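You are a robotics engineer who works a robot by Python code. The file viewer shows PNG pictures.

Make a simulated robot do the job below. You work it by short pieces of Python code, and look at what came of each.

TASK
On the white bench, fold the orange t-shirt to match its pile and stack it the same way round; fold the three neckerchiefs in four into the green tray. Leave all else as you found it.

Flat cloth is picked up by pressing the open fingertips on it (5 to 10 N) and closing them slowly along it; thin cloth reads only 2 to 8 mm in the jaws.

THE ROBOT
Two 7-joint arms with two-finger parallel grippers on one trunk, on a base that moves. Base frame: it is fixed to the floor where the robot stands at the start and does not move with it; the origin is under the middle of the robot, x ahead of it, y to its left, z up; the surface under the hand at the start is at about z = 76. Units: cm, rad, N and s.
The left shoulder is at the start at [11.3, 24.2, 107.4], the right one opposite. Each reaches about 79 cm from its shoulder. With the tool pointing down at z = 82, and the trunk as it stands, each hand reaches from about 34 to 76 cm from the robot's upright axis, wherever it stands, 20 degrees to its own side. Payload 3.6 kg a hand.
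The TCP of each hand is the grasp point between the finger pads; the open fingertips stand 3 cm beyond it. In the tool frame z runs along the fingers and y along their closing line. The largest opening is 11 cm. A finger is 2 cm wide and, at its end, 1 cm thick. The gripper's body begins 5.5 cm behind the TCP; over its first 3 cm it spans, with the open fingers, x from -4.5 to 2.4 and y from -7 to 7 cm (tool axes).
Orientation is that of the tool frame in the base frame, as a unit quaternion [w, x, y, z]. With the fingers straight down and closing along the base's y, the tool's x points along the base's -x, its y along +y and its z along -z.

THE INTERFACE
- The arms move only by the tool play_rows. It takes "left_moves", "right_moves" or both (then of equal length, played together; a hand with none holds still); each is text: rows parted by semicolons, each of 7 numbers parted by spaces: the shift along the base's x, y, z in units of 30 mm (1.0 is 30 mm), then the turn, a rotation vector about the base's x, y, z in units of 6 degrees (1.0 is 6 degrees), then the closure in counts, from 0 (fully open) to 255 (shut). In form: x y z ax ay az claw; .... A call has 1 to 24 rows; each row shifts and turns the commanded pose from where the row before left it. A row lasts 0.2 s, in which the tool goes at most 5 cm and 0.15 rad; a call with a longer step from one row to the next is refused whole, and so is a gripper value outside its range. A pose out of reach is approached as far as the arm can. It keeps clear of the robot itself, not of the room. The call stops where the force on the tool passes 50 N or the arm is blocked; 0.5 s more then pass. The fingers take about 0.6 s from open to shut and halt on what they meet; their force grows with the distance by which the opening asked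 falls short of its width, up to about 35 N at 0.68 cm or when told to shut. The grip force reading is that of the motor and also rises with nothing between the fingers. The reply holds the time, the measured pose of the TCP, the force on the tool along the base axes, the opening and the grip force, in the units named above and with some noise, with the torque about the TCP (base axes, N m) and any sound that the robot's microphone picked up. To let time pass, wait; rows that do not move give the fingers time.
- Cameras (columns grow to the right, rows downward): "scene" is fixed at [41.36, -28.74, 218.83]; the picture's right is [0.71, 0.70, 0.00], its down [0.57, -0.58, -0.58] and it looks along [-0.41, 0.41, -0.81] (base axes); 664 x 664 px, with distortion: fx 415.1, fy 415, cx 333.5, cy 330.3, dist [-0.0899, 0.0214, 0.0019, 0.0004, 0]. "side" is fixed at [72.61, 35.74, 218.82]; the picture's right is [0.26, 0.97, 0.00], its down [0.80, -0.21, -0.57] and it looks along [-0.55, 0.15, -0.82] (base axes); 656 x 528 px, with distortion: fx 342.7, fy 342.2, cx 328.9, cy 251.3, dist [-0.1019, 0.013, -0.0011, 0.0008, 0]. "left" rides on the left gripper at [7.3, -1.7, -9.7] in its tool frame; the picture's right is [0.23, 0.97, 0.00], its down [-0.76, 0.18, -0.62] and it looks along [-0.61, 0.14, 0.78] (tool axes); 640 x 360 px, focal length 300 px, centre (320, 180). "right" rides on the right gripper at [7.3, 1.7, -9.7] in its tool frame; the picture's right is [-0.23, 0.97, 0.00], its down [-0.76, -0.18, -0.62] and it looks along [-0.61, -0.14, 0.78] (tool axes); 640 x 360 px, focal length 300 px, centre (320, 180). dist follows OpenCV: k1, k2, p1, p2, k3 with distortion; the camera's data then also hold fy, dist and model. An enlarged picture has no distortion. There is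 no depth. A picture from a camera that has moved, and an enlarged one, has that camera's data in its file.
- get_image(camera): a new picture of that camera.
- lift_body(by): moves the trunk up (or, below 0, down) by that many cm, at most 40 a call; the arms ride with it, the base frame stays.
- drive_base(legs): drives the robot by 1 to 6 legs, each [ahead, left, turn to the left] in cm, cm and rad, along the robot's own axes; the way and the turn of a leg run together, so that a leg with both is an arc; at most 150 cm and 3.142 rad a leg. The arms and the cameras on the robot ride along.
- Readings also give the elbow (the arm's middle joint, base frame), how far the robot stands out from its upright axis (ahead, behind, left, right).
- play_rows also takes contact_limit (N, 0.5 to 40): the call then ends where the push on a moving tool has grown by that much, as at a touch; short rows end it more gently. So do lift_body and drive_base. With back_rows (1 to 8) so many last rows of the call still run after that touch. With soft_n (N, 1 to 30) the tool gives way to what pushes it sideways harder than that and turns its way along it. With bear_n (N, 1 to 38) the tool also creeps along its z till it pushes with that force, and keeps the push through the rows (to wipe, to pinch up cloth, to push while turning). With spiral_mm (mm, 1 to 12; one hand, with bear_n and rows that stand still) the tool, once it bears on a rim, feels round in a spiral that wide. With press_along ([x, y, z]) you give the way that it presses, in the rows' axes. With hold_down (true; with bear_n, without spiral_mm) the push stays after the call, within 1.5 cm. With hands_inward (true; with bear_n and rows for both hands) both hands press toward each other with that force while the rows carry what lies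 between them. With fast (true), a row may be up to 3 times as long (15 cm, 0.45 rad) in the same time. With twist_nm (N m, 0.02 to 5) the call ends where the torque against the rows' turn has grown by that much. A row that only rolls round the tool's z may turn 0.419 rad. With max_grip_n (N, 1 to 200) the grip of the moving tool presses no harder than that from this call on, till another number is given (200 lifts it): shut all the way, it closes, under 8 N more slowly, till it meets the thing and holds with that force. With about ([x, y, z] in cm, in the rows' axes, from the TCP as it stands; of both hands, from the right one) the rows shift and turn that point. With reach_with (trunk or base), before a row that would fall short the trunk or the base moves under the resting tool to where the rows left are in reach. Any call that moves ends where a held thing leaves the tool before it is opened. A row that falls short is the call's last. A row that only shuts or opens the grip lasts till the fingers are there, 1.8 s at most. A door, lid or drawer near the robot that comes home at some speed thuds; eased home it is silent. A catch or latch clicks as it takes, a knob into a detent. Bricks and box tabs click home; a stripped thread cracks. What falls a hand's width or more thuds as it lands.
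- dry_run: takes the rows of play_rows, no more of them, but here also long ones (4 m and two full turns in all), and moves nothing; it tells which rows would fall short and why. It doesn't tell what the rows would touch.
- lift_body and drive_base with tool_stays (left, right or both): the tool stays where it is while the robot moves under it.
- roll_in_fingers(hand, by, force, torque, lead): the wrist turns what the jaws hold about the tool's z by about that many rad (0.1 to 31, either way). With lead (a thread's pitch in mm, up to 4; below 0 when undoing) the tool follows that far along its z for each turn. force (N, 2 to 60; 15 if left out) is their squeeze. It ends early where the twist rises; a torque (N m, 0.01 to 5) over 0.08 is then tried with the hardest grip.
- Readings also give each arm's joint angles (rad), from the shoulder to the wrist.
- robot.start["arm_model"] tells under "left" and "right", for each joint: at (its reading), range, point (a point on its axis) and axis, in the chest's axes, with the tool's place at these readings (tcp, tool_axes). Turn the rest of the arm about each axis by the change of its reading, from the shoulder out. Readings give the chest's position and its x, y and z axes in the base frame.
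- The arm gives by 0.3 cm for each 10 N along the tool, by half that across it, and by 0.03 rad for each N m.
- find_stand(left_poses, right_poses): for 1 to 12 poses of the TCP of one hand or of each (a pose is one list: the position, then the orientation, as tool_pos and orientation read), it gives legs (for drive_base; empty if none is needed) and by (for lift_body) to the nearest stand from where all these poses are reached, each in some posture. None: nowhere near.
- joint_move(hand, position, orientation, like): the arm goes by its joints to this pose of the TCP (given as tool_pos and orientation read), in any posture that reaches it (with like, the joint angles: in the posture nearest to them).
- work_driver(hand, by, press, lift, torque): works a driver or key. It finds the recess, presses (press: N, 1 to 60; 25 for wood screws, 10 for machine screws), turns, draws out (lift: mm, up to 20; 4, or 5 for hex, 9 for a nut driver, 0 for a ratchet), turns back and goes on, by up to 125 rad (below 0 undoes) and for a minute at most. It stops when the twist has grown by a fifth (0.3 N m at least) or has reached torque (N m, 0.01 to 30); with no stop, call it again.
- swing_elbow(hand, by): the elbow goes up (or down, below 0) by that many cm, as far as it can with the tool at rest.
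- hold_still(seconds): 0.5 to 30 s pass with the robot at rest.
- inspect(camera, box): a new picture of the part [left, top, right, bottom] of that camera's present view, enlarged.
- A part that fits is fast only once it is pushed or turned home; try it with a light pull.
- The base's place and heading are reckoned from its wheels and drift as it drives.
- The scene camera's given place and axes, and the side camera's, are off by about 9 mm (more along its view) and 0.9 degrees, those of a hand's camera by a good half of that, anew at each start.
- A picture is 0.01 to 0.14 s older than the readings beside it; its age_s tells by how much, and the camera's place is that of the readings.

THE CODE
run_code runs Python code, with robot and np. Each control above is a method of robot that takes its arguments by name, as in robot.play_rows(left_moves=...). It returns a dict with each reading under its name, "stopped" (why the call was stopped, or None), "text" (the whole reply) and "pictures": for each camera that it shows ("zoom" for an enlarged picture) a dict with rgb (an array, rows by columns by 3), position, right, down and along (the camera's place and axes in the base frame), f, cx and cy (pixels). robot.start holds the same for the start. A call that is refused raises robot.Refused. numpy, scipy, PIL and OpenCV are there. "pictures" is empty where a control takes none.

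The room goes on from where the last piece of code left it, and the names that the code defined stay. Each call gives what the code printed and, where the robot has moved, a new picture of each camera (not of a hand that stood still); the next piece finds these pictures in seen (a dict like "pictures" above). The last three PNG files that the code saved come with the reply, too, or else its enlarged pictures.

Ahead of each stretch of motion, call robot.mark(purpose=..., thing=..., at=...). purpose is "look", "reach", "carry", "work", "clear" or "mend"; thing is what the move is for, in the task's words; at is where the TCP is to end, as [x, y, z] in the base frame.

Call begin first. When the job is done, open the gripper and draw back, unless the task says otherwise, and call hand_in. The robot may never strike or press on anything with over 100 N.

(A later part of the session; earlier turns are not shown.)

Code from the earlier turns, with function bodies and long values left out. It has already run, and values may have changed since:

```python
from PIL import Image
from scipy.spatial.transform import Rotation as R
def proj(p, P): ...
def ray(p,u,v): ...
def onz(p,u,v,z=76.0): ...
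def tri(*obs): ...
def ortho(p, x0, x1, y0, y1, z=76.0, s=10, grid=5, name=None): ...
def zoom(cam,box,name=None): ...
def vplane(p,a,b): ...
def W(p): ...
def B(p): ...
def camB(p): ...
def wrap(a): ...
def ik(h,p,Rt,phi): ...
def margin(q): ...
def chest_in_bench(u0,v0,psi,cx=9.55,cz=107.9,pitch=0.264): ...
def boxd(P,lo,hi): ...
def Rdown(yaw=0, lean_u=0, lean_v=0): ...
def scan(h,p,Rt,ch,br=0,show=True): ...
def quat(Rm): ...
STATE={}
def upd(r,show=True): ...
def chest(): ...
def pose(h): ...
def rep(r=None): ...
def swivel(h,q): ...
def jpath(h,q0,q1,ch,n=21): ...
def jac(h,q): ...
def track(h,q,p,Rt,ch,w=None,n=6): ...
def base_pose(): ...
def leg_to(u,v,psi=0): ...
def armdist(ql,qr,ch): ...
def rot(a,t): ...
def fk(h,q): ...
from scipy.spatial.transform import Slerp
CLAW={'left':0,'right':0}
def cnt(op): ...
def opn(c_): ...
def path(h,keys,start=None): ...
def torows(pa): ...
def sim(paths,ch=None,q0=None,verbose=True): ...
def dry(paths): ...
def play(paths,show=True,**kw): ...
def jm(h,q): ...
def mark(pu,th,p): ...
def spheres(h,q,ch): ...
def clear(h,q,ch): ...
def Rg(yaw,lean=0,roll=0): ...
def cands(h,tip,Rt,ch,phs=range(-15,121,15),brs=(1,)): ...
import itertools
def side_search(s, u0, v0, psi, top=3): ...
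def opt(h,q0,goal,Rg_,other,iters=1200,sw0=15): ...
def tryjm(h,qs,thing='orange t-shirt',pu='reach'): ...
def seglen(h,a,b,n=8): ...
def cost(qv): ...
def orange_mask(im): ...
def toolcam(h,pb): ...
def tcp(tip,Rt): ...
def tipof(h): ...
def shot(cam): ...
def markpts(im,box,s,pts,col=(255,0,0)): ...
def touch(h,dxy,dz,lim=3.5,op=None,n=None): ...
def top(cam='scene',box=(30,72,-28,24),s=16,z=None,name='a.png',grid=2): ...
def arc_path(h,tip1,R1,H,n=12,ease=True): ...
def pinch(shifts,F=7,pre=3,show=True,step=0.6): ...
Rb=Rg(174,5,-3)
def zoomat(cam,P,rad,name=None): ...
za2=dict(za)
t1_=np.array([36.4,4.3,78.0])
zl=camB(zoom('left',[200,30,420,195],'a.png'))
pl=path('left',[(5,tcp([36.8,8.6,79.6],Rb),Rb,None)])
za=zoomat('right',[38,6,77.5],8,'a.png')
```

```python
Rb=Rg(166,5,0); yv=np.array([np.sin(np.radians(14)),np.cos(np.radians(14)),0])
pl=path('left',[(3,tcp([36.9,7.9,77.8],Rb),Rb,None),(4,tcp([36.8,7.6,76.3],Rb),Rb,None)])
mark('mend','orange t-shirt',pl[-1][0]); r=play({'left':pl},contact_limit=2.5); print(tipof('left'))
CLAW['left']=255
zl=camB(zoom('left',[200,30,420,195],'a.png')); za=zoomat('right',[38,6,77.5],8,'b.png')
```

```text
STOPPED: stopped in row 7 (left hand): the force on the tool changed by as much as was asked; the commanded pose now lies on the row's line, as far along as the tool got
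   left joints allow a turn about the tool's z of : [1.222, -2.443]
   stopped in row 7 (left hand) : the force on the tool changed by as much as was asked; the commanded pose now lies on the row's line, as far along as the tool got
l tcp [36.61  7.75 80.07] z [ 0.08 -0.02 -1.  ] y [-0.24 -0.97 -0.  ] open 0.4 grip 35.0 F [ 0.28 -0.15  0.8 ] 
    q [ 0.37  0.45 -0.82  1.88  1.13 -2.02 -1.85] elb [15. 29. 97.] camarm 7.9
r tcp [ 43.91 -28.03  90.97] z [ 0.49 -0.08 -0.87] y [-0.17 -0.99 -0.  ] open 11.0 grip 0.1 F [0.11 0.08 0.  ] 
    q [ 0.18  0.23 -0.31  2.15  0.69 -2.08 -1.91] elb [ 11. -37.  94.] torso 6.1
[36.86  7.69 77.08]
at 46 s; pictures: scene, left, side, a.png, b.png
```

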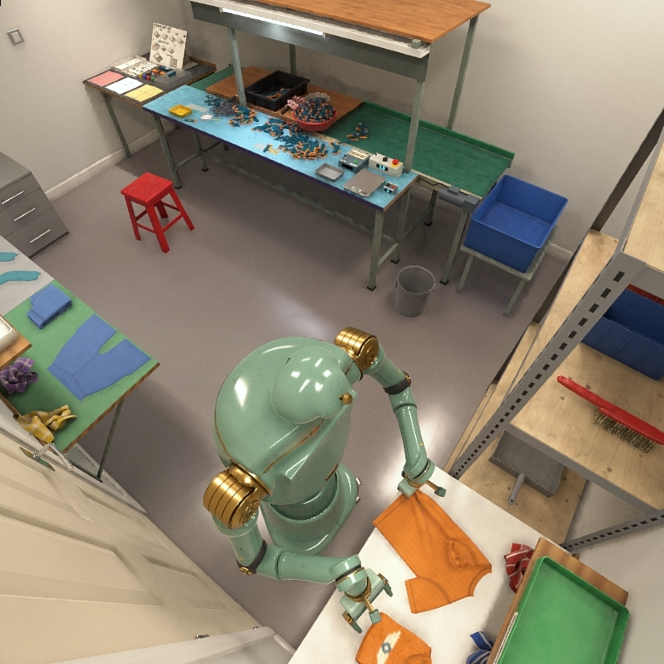

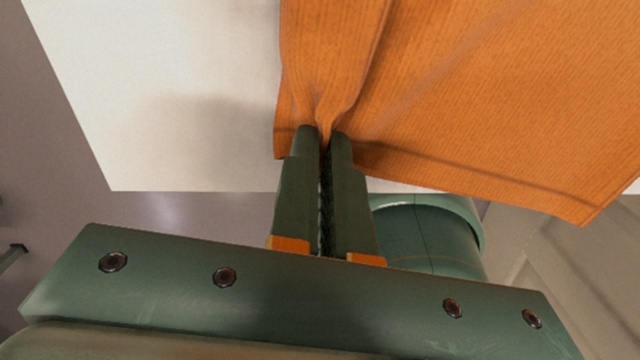

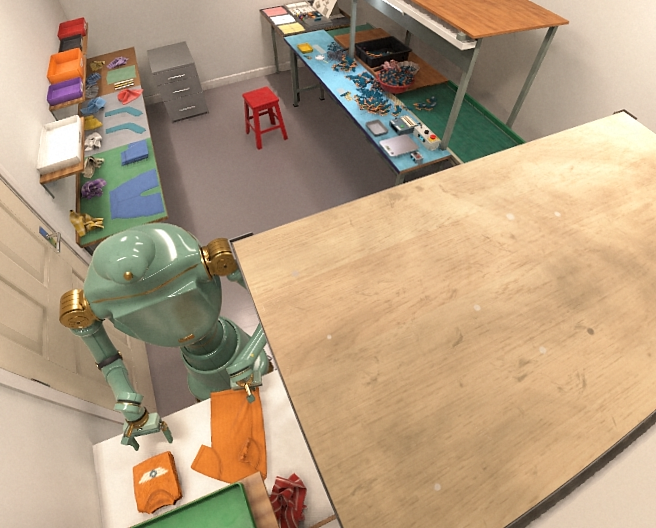

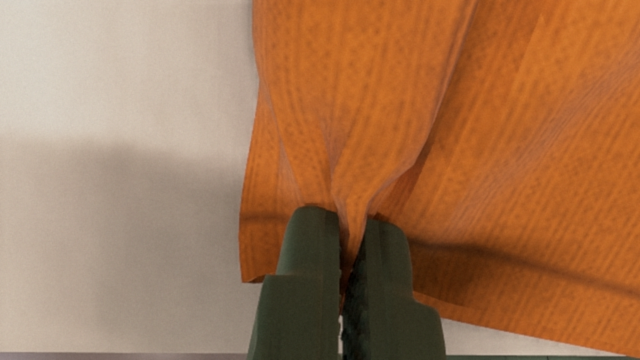

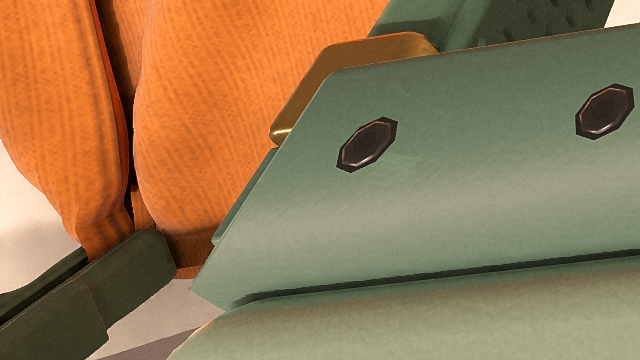

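```python
p,Rt=pose('left'); ops=[0.4,1.4,2.0,2.6,3.2,3.2]; sh=[1.4,2.0,2.6,3.2,3.2,3.2]
pa=[(p,Rt,255)]+[(p+[0,0,-.12]+yv*(s-.4)/2,Rt,255 if i==0 else cnt(o)) for i,(o,s) in enumerate(zip(ops,sh))]
mark('mend','orange t-shirt',pa[-1][0]); r=play({'left':pa}); print(tipof('left'))
zl=camB(zoom('left',[200,30,420,195],'a.png')); za=zoomat('right',[38,8,77.5],8,'b.png'); im,_=top('side',name='c.png')
```

```text
left_mean force : [0.11, -0.04, -0.15]
   right_mean force : [0.15, 0.1, 0.05]
   left joints allow a turn about the tool's z of : [1.222, -2.618]
l tcp [36.92  9.1  79.9 ] z [ 0.08 -0.02 -1.  ] y [-0.24 -0.97 -0.  ] open 3.17 grip 0.0 F [-0.02 -0.1  -0.3 ] 
    q [ 0.37  0.49 -0.8   1.87  1.14 -1.99 -1.89] elb [15. 30. 98.] camarm 8.0
r tcp [ 43.93 -28.02  90.97] z [ 0.49 -0.08 -0.87] y [-0.17 -0.99 -0.  ] open 11.0 grip 0.0 F [ 0.1  -0.02 -0.1 ] 
    q [ 0.18  0.23 -0.31  2.15  0.69 -2.08 -1.91] elb [ 11. -37.  94.] torso 6.1
[37.17  9.05 76.91]
at 47 s; pictures: scene, left, side, a.png, b.png, c.png
```

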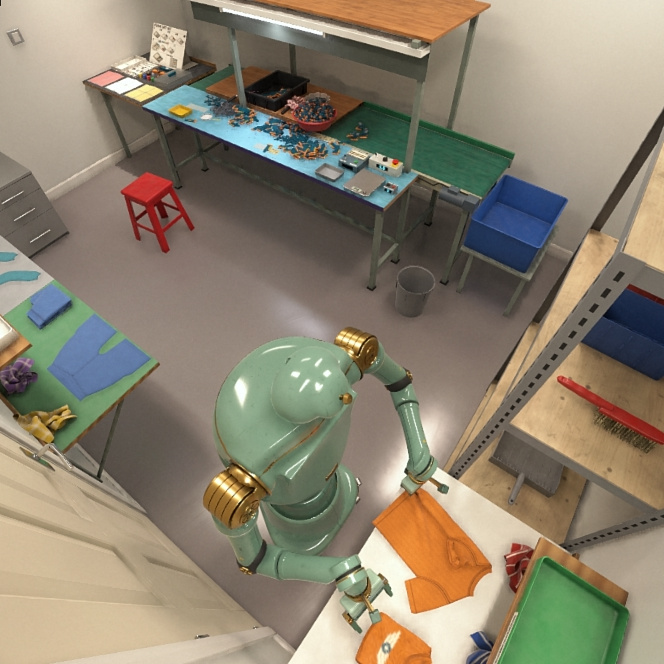

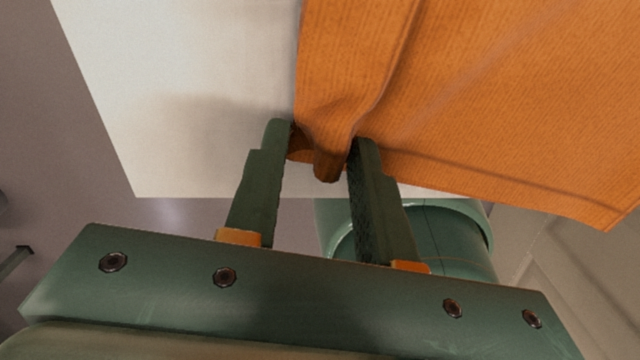

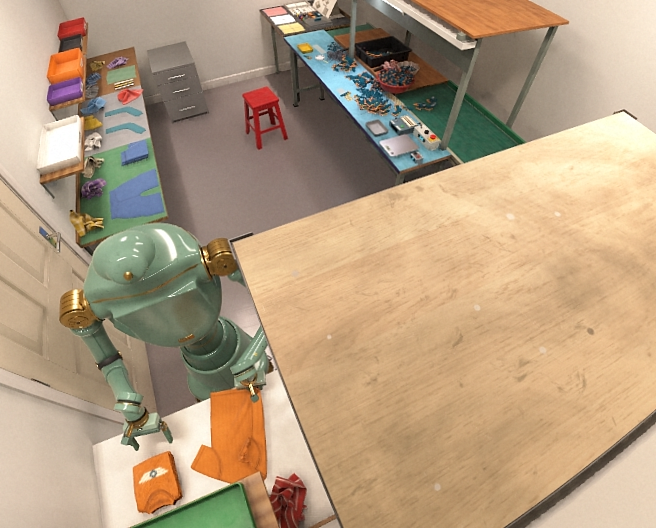

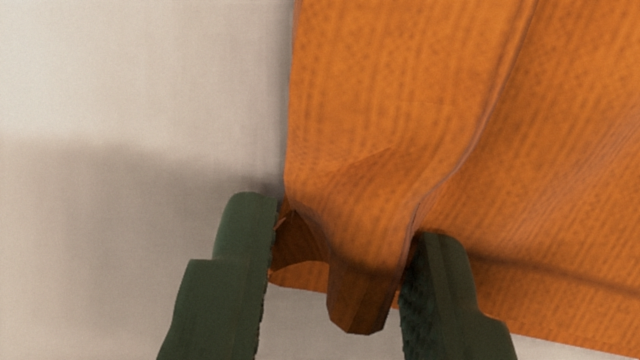

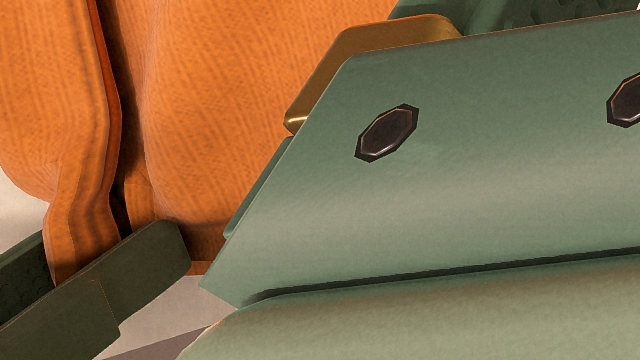

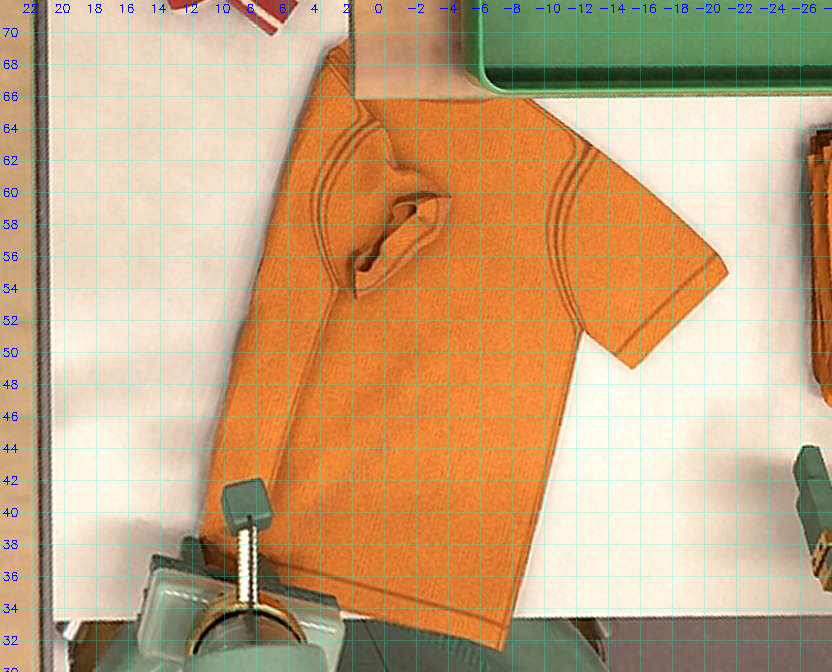

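```python
av=np.array([.968,-.252,0]); bv=np.array([.252,.968,0]); nR=np.array([-.695,-.72,0])
def Rs(yaw,lean,roll,axis):
    return rot(axis,np.radians(roll))@Rg(yaw,lean)
def arc2(t0,R0,t1,R1,H,n,claw=255,k0=0,k1=1):
    sl=Slerp([0,1],R.from_matrix([R0,R1])); pa=[]
    for i in range(n+1):
        k=np.clip((i/n-k0)/(k1-k0),0,1); s=k-0.35*np.sin(2*np.pi*k)/(2*np.pi); a=np.pi*s; f=0.75*(1-np.cos(a))/2+0.25*s
        tip=np.array(t0)+(np.array(t1)-t0)*f+[0,0,H*np.sin(a)]; Rt=sl([k]).as_matrix()[0]; pa.append((tip-3*Rt[:,2],Rt,claw))
    return pa
hem0=np.array([34.9,-5.6,76.6]); hem1=hem0+5.8*bv+[0,0,.8]; sl0=np.array([54.0,-16.5,76.9]); sl1=sl0+17.4*bv+[0,0,1.6]
for du in(0,3):
  chx=chest_in_bench(du,-6.93,0,3.67,124.95,.098); c,A=chx
  for ll,lr,rl0,rl1 in itertools.product((5,15,25),(-15,-30),(12,25),(34,)):
    RL0=Rg(165.4,ll); RL1=Rs(165.4,ll,lr,av); RR0=Rg(136,rl0); RR1=Rg(185,rl1)
    pL=arc2(hem0,RL0,hem1,RL1,2.6,14,k1=.85); pR=arc2(sl0,RR0,sl1,RR1,8,14)
    q0={'left':ik('left',A.T@(pL[0][0]-c),A.T@RL0,np.radians(35))[1],'right':ik('right',A.T@(pR[0][0]-c),A.T@RR0,np.radians(20))[1]}
    Q,w=sim({'left':pL,'right':pR},chx,q0,verbose=False); print(du,ll,lr,rl0,rl1,{k:w[k] for k in('arms','l.torso','r.torso','r.q4','l.table','l.camarm','r.wall')})
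```

```text
0 5 -15 12 34 {'arms': (-0.22, 14), 'l.torso': (6.87, 1), 'r.torso': (1.31, 14), 'r.q4': (0.56, 14), 'l.table': (7.48, 12), 'l.camarm': (7.16, 1), 'r.wall': (20.24, 3)}
0 5 -15 25 34 {'arms': (-0.22, 14), 'l.torso': (6.87, 1), 'r.torso': (1.31, 14), 'r.q4': (0.56, 14), 'l.table': (7.48, 12), 'l.camarm': (7.16, 1), 'r.wall': (20.32, 3)}
0 5 -30 12 34 {'arms': (2.33, 14), 'l.torso': (7.06, 1), 'r.torso': (1.31, 14), 'r.q4': (0.56, 14), 'l.table': (5.38, 12), 'l.camarm': (7.23, 1), 'r.wall': (20.24, 3)}
0 5 -30 25 34 {'arms': (1.88, 1), 'l.torso': (7.06, 1), 'r.torso': (1.31, 14), 'r.q4': (0.56, 14), 'l.table': (5.38, 12), 'l.camarm': (7.23, 1), 'r.wall': (20.32, 3)}
0 15 -15 12 34 {'arms': (0.76, 14), 'l.torso': (7.72, 1), 'r.torso': (1.31, 14), 'r.q4': (0.56, 14), 'l.table': (7.17, 14), 'l.camarm': (7.14, 1), 'r.wall': (20.24, 3)}
0 15 -15 25 34 {'arms': (0.76, 14), 'l.torso': (7.72, 1), 'r.torso': (1.31, 14), 'r.q4': (0.56, 14), 'l.table': (7.17, 14), 'l.camarm': (7.14, 1), 'r.wall': (20.32, 3)}
0 15 -30 12 34 {'arms': (4.04, 14), 'l.torso': (7.95, 1), 'r.torso': (1.31, 14), 'r.q4': (0.56, 14), 'l.table': (5.1, 12), 'l.camarm': (7.2, 1), 'r.wall': (20.24, 3)}
0 15 -30 25 34 {'arms': (3.28, 1), 'l.torso': (7.95, 1), 'r.torso': (1.31, 14), 'r.q4': (0.56, 14), 'l.table': (5.1, 12), 'l.camarm': (7.2, 1), 'r.wall': (20.32, 3)}
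0 25 -15 12 34 {'arms': (2.72, 14), 'l.torso': (5.51, 1), 'r.torso': (1.31, 14), 'r.q4': (0.56, 14), 'l.table': (6.55, 12), 'l.camarm': (7.03, 1), 'r.wall': (20.24, 3)}
0 25 -15 25 34 {'arms': (2.72, 14), 'l.torso': (5.51, 1), 'r.torso': (1.31, 14), 'r.q4': (0.56, 14), 'l.table': (6.55, 12), 'l.camarm': (7.03, 1), 'r.wall': (20.32, 3)}
0 25 -30 12 34 {'arms': (5.57, 14), 'l.torso': (5.63, 1), 'r.torso': (1.31, 14), 'r.q4': (0.56, 14), 'l.table': (4.55, 14), 'l.camarm': (7.08, 1), 'r.wall': (20.24, 3)}
0 25 -30 25 34 {'arms': (5.45, 1), 'l.torso': (5.63, 1), 'r.torso': (1.31, 14), 'r.q4': (0.56, 14), 'l.table': (4.55, 14), 'l.camarm': (7.08, 1), 'r.wall': (20.32, 3)}
3 5 -15 12 34 {'arms': (-0.22, 14), 'l.torso': (7.28, 1), 'r.torso': (1.98, 13), 'r.q4': (0.77, 14), 'l.table': (7.48, 12), 'l.camarm': (6.87, 1), 'r.wall': (19.46, 3)}
3 5 -15 25 34 {'arms': (-0.22, 14), 'l.torso': (7.28, 1), 'r.torso': (1.96, 12), 'r.q4': (0.77, 14), 'l.table': (7.48, 12), 'l.camarm': (6.87, 1), 'r.wall': (19.7, 3)}
3 5 -30 12 34 {'arms': (2.33, 14), 'l.torso': (7.49, 1), 'r.torso': (1.98, 13), 'r.q4': (0.77, 14), 'l.table': (5.38, 12), 'l.camarm': (6.95, 1), 'r.wall': (19.46, 3)}
3 5 -30 25 34 {'arms': (1.88, 1), 'l.torso': (7.49, 1), 'r.torso': (1.96, 12), 'r.q4': (0.77, 14), 'l.table': (5.38, 12), 'l.camarm': (6.95, 1), 'r.wall': (19.7, 3)}
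3 15 -15 12 34 {'arms': (0.76, 14), 'l.torso': (5.88, 1), 'r.torso': (1.98, 13), 'r.q4': (0.77, 14), 'l.table': (7.17, 14), 'l.camarm': (6.79, 1), 'r.wall': (19.46, 3)}
3 15 -15 25 34 {'arms': (0.76, 14), 'l.torso': (5.88, 1), 'r.torso': (1.96, 12), 'r.q4': (0.77, 14), 'l.table': (7.17, 14), 'l.camarm': (6.79, 1), 'r.wall': (19.7, 3)}
3 15 -30 12 34 {'arms': (4.04, 14), 'l.torso': (6.0, 1), 'r.torso': (1.98, 13), 'r.q4': (0.77, 14), 'l.table': (5.1, 12), 'l.camarm': (6.86, 1), 'r.wall': (19.46, 3)}
3 15 -30 25 34 {'arms': (3.28, 1), 'l.torso': (6.0, 1), 'r.torso': (1.96, 12), 'r.q4': (0.77, 14), 'l.table': (5.1, 12), 'l.camarm': (6.86, 1), 'r.wall': (19.7, 3)}
3 25 -15 12 34 {'arms': (2.72, 14), 'l.torso': (2.53, 1), 'r.torso': (1.98, 13), 'r.q4': (0.77, 14), 'l.table': (6.55, 12), 'l.camarm': (6.6, 1), 'r.wall': (19.46, 3)}
3 25 -15 25 34 {'arms': (2.72, 14), 'l.torso': (2.53, 1), 'r.torso': (1.96, 12), 'r.q4': (0.77, 14), 'l.table': (6.55, 12), 'l.camarm': (6.6, 1), 'r.wall': (19.7, 3)}
3 25 -30 12 34 {'arms': (5.57, 14), 'l.torso': (2.64, 1), 'r.torso': (1.98, 13), 'r.q4': (0.77, 14), 'l.table': (4.55, 14), 'l.camarm': (6.65, 1), 'r.wall': (19.46, 3)}
3 25 -30 25 34 {'arms': (5.45, 1), 'l.torso': (2.64, 1), 'r.torso': (1.96, 12), 'r.q4': (0.77, 14), 'l.table': (4.55, 14), 'l.camarm': (6.65, 1), 'r.wall': (19.7, 3)}
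at 47 s; pictures: none, as the robot has not moved
```

```python
t0=tipof('left'); Rb=pose('left')[1]; RL0=Rg(165.4,24); RR0=Rg(136,18)
pl=path('left',[(2,tcp(t0+[0,0,.65],Rb),Rb,None),(5,tcp(t0+[0,0,.55]-5.0*bv,Rb),Rb,None),(2,tcp([35.6,0.5,79.8],Rg(165.4,12)),Rg(165.4,12),2.4),(4,tcp([35.3,-7.3,79.2],RL0),RL0,2.4)])
pr=path('right',[(7,tcp([50,-21,85.5],Rg(150,24)),Rg(150,24),4.0),(6,tcp([53.3,-17.2,79.3],RR0),RR0,2.6)])
sim({'left':pl,'right':pr})
mark('reach','orange t-shirt',pl[-1][0]); r=play({'left':pl,'right':pr})
def hview(h,box,s=36,z=76.5,name=None,marks=True,grid=1):
    pb=shot(h); im=ortho(pb,*box,z=z,s=s,grid=grid)
    if marks:
        t=tipof(h); y=pose(h)[1][:,1]; o=STATE[h+'_opening']/2; markpts(im,box,s,[t+o*y,t-o*y])
    if name: Image.fromarray(im).save(name)
    return pb
hview('left',(29,46,-16,4),name='a.png'); hview('right',(45,63,-27,-7),name='b.png'); im,_=top('scene',name='c.png')
```

```text
sim 13 rows {'l.torso': (2.66, 13), 'r.torso': (-0.42, 10), 'arms': (4.74, 13)}
    left [ 0.37  0.2  -1.12  1.89  0.61 -1.88 -1.64] sw 15
    right [ 0.57 -0.19 -0.36  1.22  0.35 -1.95 -1.35] sw -4
   left joints allow a turn about the tool's z of : [2.443, -1.396]
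   right joints allow a turn about the tool's z of : [0.175, -2.094]
l tcp [34.12 -6.97 81.99] z [ 0.39 -0.1  -0.91] y [-0.25 -0.97  0.  ] open 2.38 grip 0.0 F [ 0.48 -0.18 -0.2 ] 
    q [ 0.37  0.2  -1.13  1.89  0.61 -1.88 -1.64] elb [15. 21. 95.] torso 2.6
r tcp [ 52.62 -16.58  82.13] z [ 0.22 -0.21 -0.95] y [-0.7  -0.72 -0.  ] open 2.5 grip 0.0 F [ 0.2  -0.03  0.2 ] 
    q [ 0.56 -0.19 -0.36  1.22  0.35 -1.95 -1.35] elb [ 22. -24.  99.] torso -0.1
at 50 s; pictures: scene, right, left, side, a.png, b.png, c.png
```

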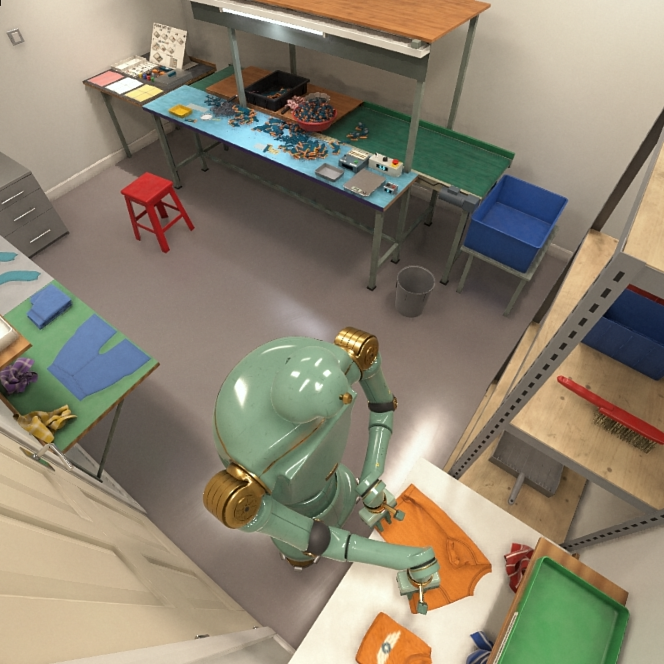

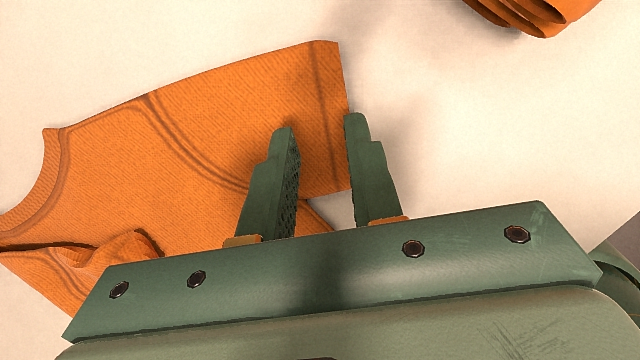

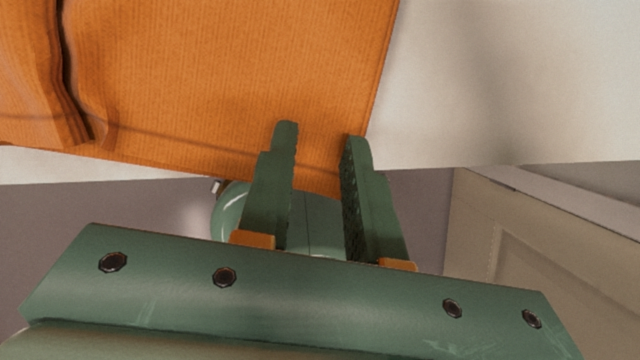

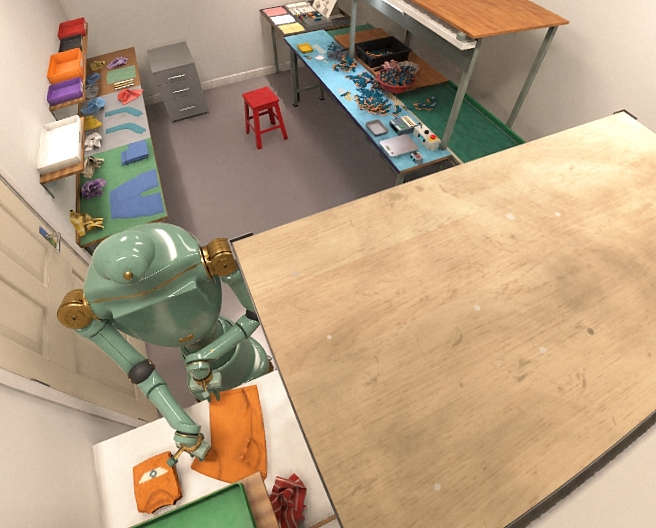

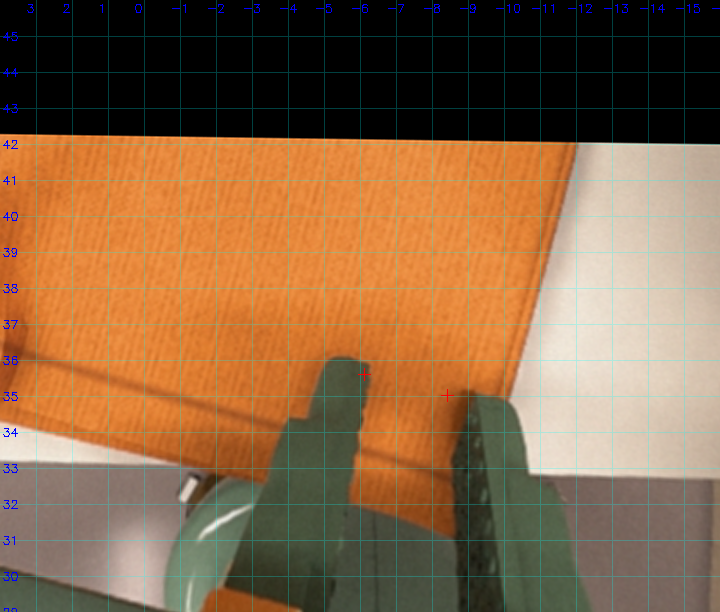

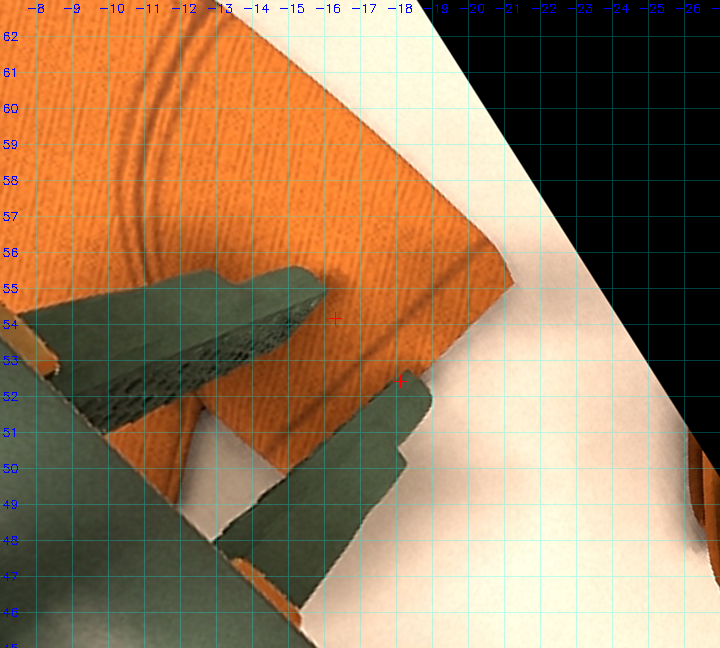

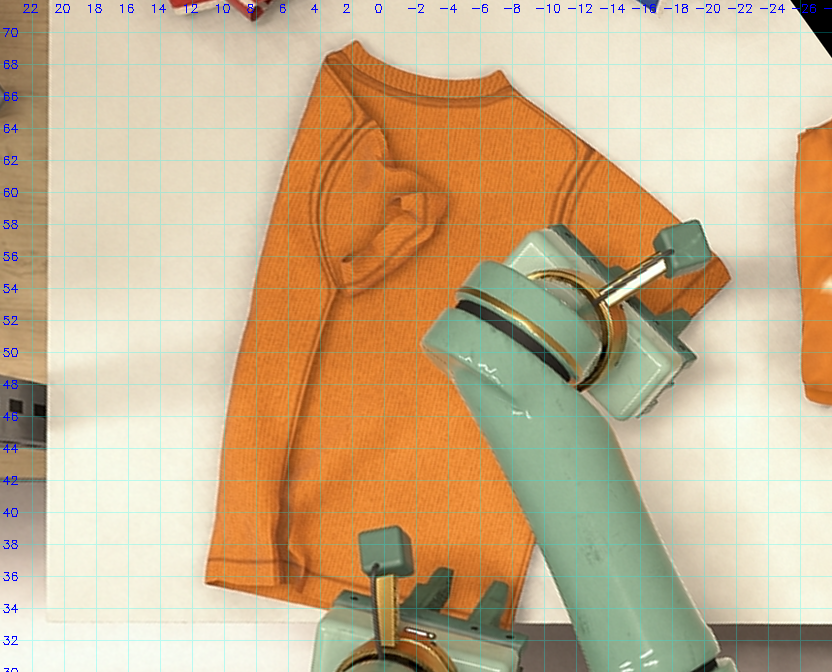

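```python
hem0=np.array([35.6,-7.6,76.9]); hem1=hem0+5.8*bv+[0,0,.8]; sl0=np.array([54.1,-16.4,76.9]); sl1=sl0+17.2*bv+[0,0,1.6]
RL1=Rs(165.4,24,-28,av); RR1=Rg(183,33)
pL=arc2(hem0,RL0,hem1,RL1,2.6,14,k1=.85); pR=arc2(sl0,RR0,sl1,RR1,8,14); ch=chest(); c,A=ch
Q,w=sim({'left':pL,'right':pR})
for ph in(15,30,45):
    q0={'left':np.array(STATE['left_joint angles']),'right':ik('right',A.T@(pose('right')[0]-c),A.T@pose('right')[1],np.radians(ph))[1]}
    print(ph,c+A@fk('right',q0['right'])[2][3]); Q,w=sim({'left':pL,'right':pR},ch,q0)
```

```text
sim 14 rows {'l.torso': (3.54, 1), 'r.torso': (-0.37, 7), 'r.jl': (0.11, 12), 'arms': (3.08, 14)}
    left [ 0.35  0.59 -0.99  1.9   0.87 -1.07 -2.03] sw 44
    right [ 0.81 -0.28 -0.9   0.74  0.28 -1.21 -1.89] sw 19
15 [ 24.17 -28.45  99.62]
sim 14 rows {'l.torso': (3.54, 1), 'r.torso': (1.07, 14), 'arms': (3.08, 14)}
    left [ 0.35  0.59 -0.99  1.9   0.87 -1.07 -2.03] sw 44
    right [ 0.9  -0.23 -1.14  0.74  0.47 -1.2  -1.77] sw 35
30 [ 26.28 -31.27 101.17]
sim 14 rows {'l.torso': (3.54, 1), 'r.torso': (1.75, 14), 'arms': (3.08, 14)}
    left [ 0.35  0.59 -0.99  1.9   0.87 -1.07 -2.03] sw 44
    right [ 0.96 -0.21 -1.3   0.74  0.59 -1.19 -1.7 ] sw 45
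45 [ 28.52 -33.42 103.46]
sim 14 rows {'l.torso': (3.54, 1), 'r.torso': (2.27, 14), 'arms': (3.08, 14)}
    left [ 0.35  0.59 -0.99  1.9   0.87 -1.07 -2.03] sw 44
    right [ 1.02 -0.2  -1.45  0.74  0.71 -1.16 -1.64] sw 55
at 50 s; pictures: none, as the robot has not moved
```

```python
tl=tipof('left'); tr=tipof('right')
pl=path('left',[(3,tcp([tl[0]+.1,tl[1]-1.15,77.35],RL0),RL0,None)]); pr=path('right',[(3,tcp([tr[0]+.1,tr[1]+.1,77.3],RR0),RR0,None)])
mark('reach','orange t-shirt',pr[-1][0]); r=play({'left':pl,'right':pr},contact_limit=4)
mark('work','orange t-shirt',pr[-1][0]); r=pinch({'left':bv,'right':-nR},pre=6,step=.5); print(tipof('left'),tipof('right'))
zoom('left',[220,40,440,205],'a.png'); zoom('right',[200,20,440,200],'b.png'); im,_=top('scene',name='c.png')
```

```text
left joints allow a turn about the tool's z of : [2.443, -1.222]
   right joints allow a turn about the tool's z of : [0.349, -2.094]
l tcp [34.22 -8.15 80.07] z [ 0.4  -0.1  -0.91] y [-0.25 -0.97 -0.  ] open 2.38 grip 0.1 F [ 0.48 -0.18  0.  ] 
    q [ 0.38  0.18 -1.17  1.8   0.56 -1.8  -1.65] elb [15. 20. 95.] torso 2.5
r tcp [ 52.72 -16.47  80.12] z [ 0.23 -0.22 -0.95] y [-0.69 -0.72  0.  ] open 2.5 grip 0.0 F [ 0.24  0.26 -0.1 ] 
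    q [ 0.57 -0.17 -0.4   1.15  0.33 -1.86 -1.35] elb [ 22. -25.  99.] torso 0.2
   left_mean force : [-0.04, 0.24, 7.2]
   right_mean force : [-0.17, 0.58, 7.1]
   left joints allow a turn about the tool's z of : [2.443, -1.396]
   right joints allow a turn about the tool's z of : [0.524, -2.094]
l tcp [34.49 -7.25 79.75] z [ 0.4  -0.11 -0.91] y [-0.25 -0.97  0.  ] open 0.2 grip 35.3 F [0.03 0.2  7.1 ] 
    q [ 0.39  0.21 -1.16  1.81  0.56 -1.77 -1.66] elb [15. 21. 95.] torso 3.1
r tcp [ 53.45 -15.66  79.54] z [ 0.23 -0.21 -0.95] y [-0.69 -0.72 -0.  ] open 0.41 grip 9.0 F [-0.1   0.62  7.2 ] 
    q [ 0.62 -0.18 -0.42  1.05  0.33 -1.8  -1.35] elb [ 23. -24. 100.] torso 0.4
[35.68 -7.56 77.02] [ 54.13 -16.3   76.69]
at 60 s; pictures: scene, right, left, side, a.png, b.png, c.png
```

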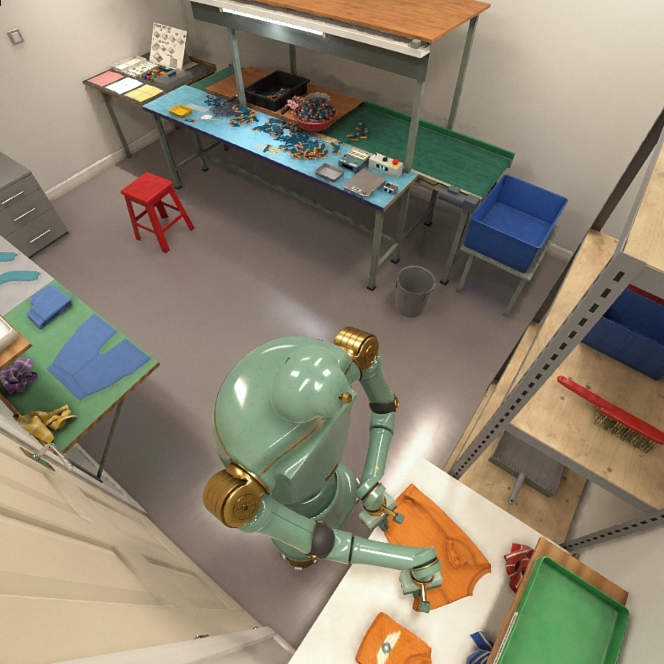

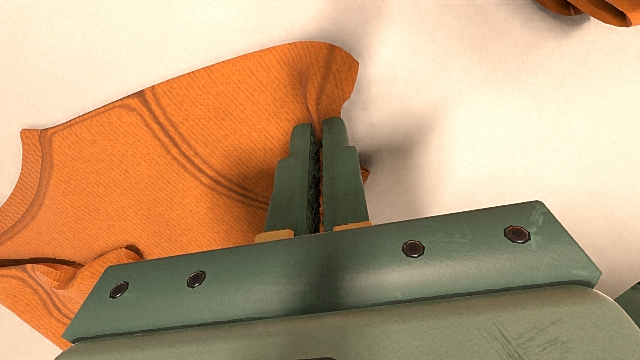

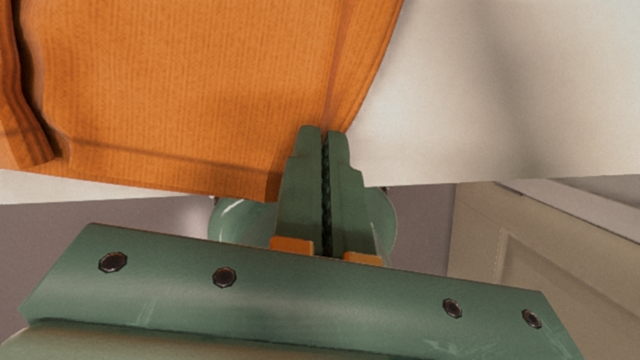

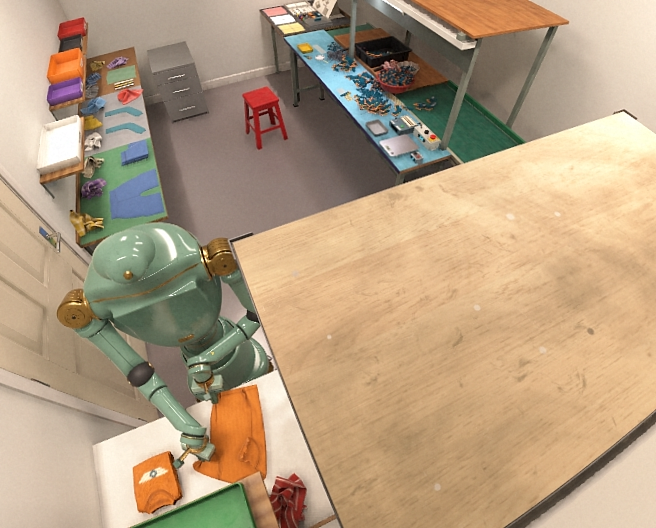

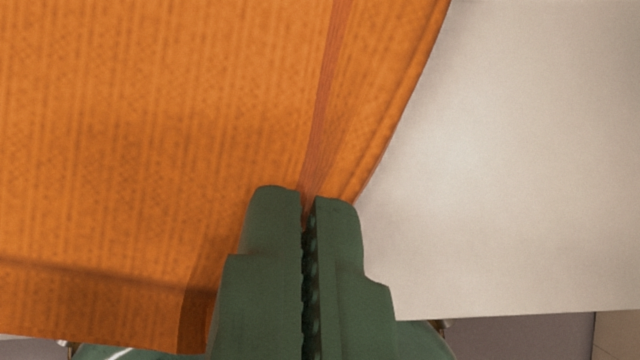

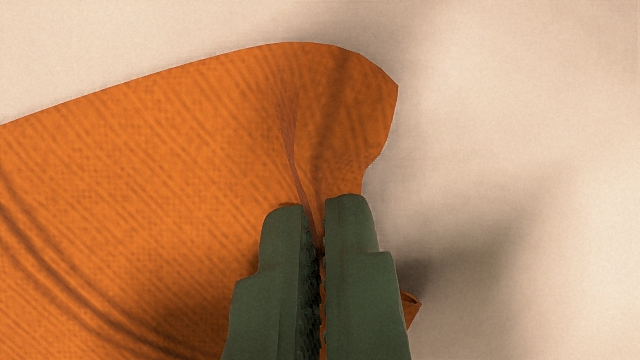

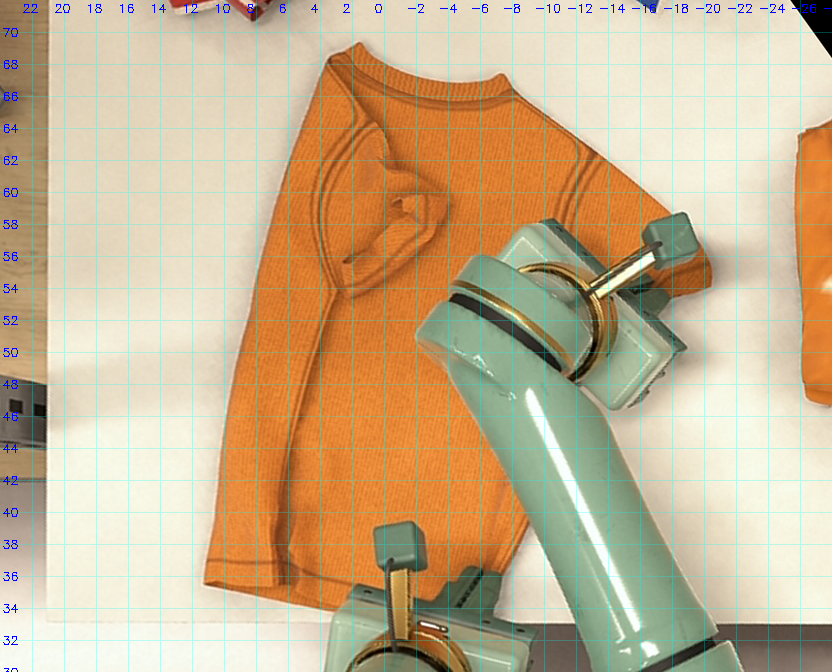

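```python
hem0=tipof('left'); sl0=tipof('right'); hem1=hem0+5.3*bv; hem1[2]=77.9; sl1=sl0+16.1*bv; sl1[2]=78.3
pL=arc2(hem0,pose('left')[1],hem1,RL1,2.5,15,k1=.9); pR=arc2(sl0,pose('right')[1],sl1,Rg(186,32),7.6,15)
Q,w=sim({'left':pL,'right':pR}); t=dry({'left':pL,'right':pR})
if 'every row' in t:
    mark('work','orange t-shirt',pR[-1][0]); r=play({'left':pL,'right':pR})
    im,_=top('scene',name='a.png'); im,_=top('side',name='b.png')
```

```text
sim 15 rows {'l.torso': (3.62, 1), 'r.torso': (-0.11, 8), 'arms': (3.82, 15)}
    left [ 0.36  0.57 -0.99  1.91  0.87 -1.08 -2.02] sw 43
    right [ 0.79 -0.24 -0.88  0.81  0.33 -1.22 -1.98] sw 19
dry: every row is in reach
   left joints allow a turn about the tool's z of : [2.618, -2.967]
   right joints allow a turn about the tool's z of : [0.698, -1.396]
l tcp [36.19 -0.76 80.02] z [ 0.29 -0.51 -0.81] y [-0.22 -0.86  0.46] open 0.2 grip 35.1 F [ 0.02  0.1  -0.9 ] 
    q [ 0.36  0.58 -1.01  1.9   0.86 -1.07 -2.01] elb [14. 32. 99.] table 5.1
r tcp [56.59 -1.   80.64] z [ 0.53  0.05 -0.85] y [ 0.1  -0.99 -0.  ] open 0.4 grip 7.0 F [-0.22  0.54  1.7 ] 
    q [ 0.79 -0.23 -0.89  0.82  0.33 -1.22 -1.97] elb [ 26. -21. 103.] torso 0.4
at 63 s; pictures: scene, right, left, side, a.png, b.png
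```

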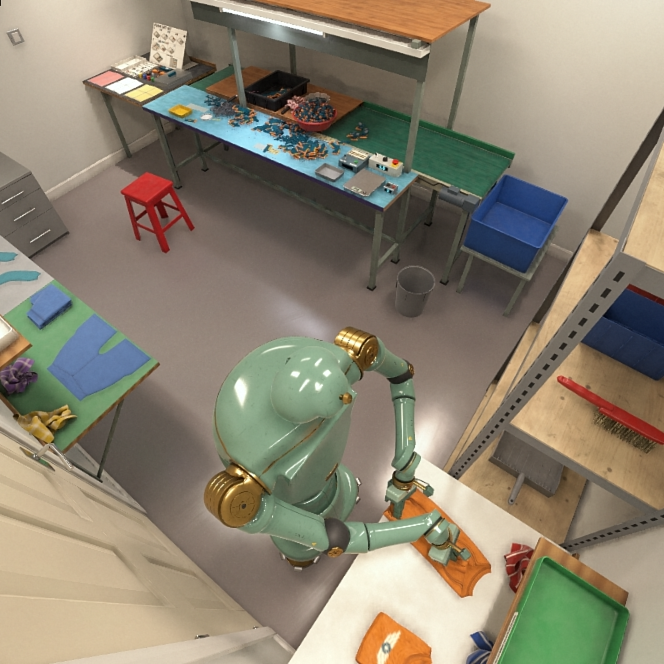

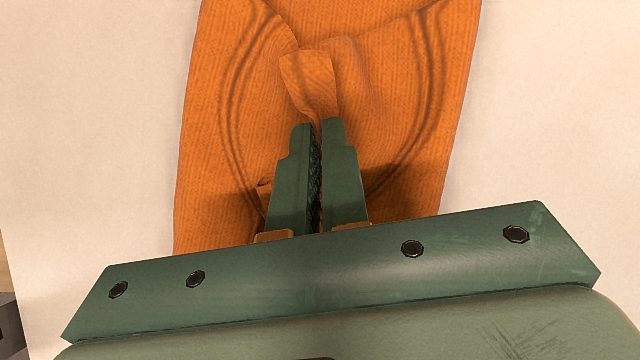

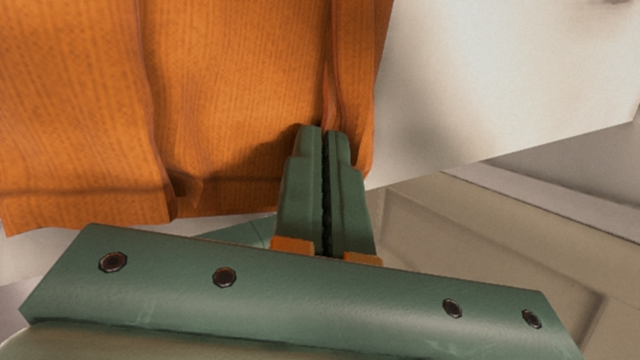

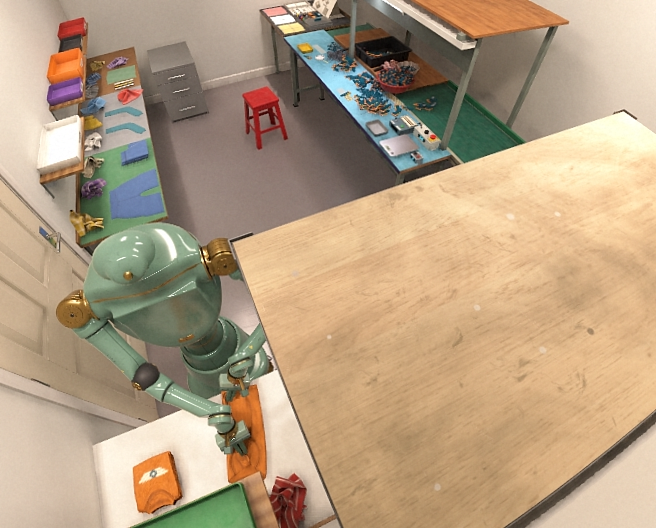

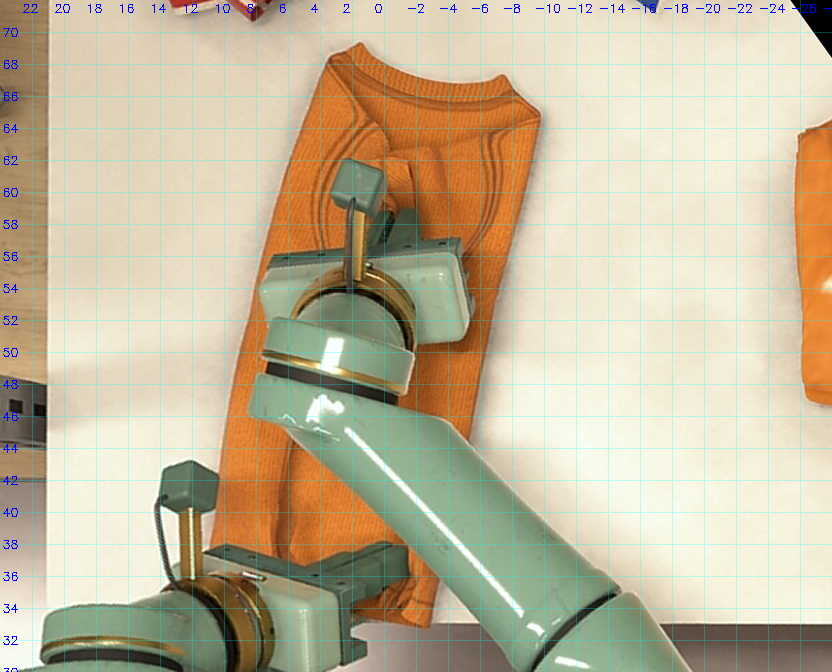

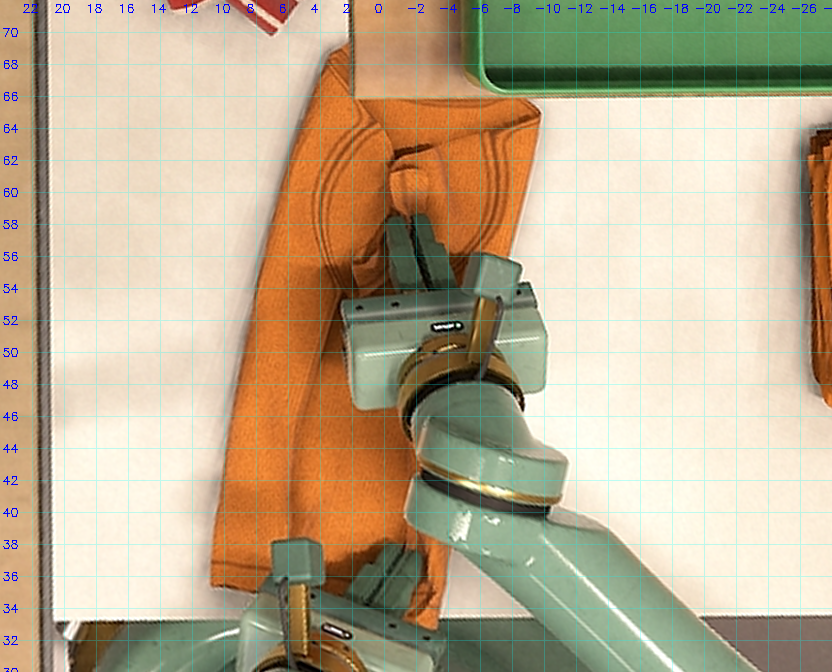

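```python
tl=tipof('left'); tr=tipof('right'); RLa=Rs(165.4,22,-6,av); RRa=pose('right')[1]; RL_=pose('left')[1]
pl=path('left',[(2,tcp(tl+.5*bv,RL_),RL_,None),(3,tcp(tl+1.6*bv+[0,0,-.25],RLa),RLa,None),(3,tcp(tl+3.6*bv+[0,0,-.25],RLa),RLa,None),(4,tcp(tl+7*bv+[1,0,7],RLa),RLa,None)])
pr=path('right',[(2,tcp(tr+.7*bv,RRa),RRa,None),(3,tcp(tr+2.2*bv+[0,0,.1],RRa),RRa,None),(3,tcp(tr+3.8*bv+[0,0,.1],RRa),RRa,None),(4,tcp(tr+1.5*bv+[-3,0,7],RRa),RRa,None)])
pl=[(a,b,255 if i<1 else cnt(1.7)) for i,(a,b,_) in enumerate(pl)]; pr=[(a,b,255 if i<1 else cnt(2.0)) for i,(a,b,_) in enumerate(pr)]
Q,w=sim({'left':pl,'right':pr}); t=dry({'left':pl,'right':pr})
if 'every row' in t and w['arms'][0]>2:
    mark('clear','orange t-shirt',pr[-1][0]); r=play({'left':pl,'right':pr})
    hview('left',(29,50,-10,14),s=30,name='a.png',marks=False); hview('right',(46,72,-14,12),s=28,name='b.png',marks=False); im,_=top('side',name='c.png')
```

```text
sim 12 rows {'r.torso': (-1.01, 8), 'r.jl': (-0.02, 8), 'r.q4': (0.2, 8), 'arms': (-0.03, 10)}
    left [ 0.51  0.61 -0.96  2.11  1.02 -1.76 -1.74] sw 46
    right [ 0.7  -0.23 -0.81  1.17  0.39 -1.6  -1.9 ] sw 11
dry: every row is in reach
at 63 s; pictures: scene, side
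```

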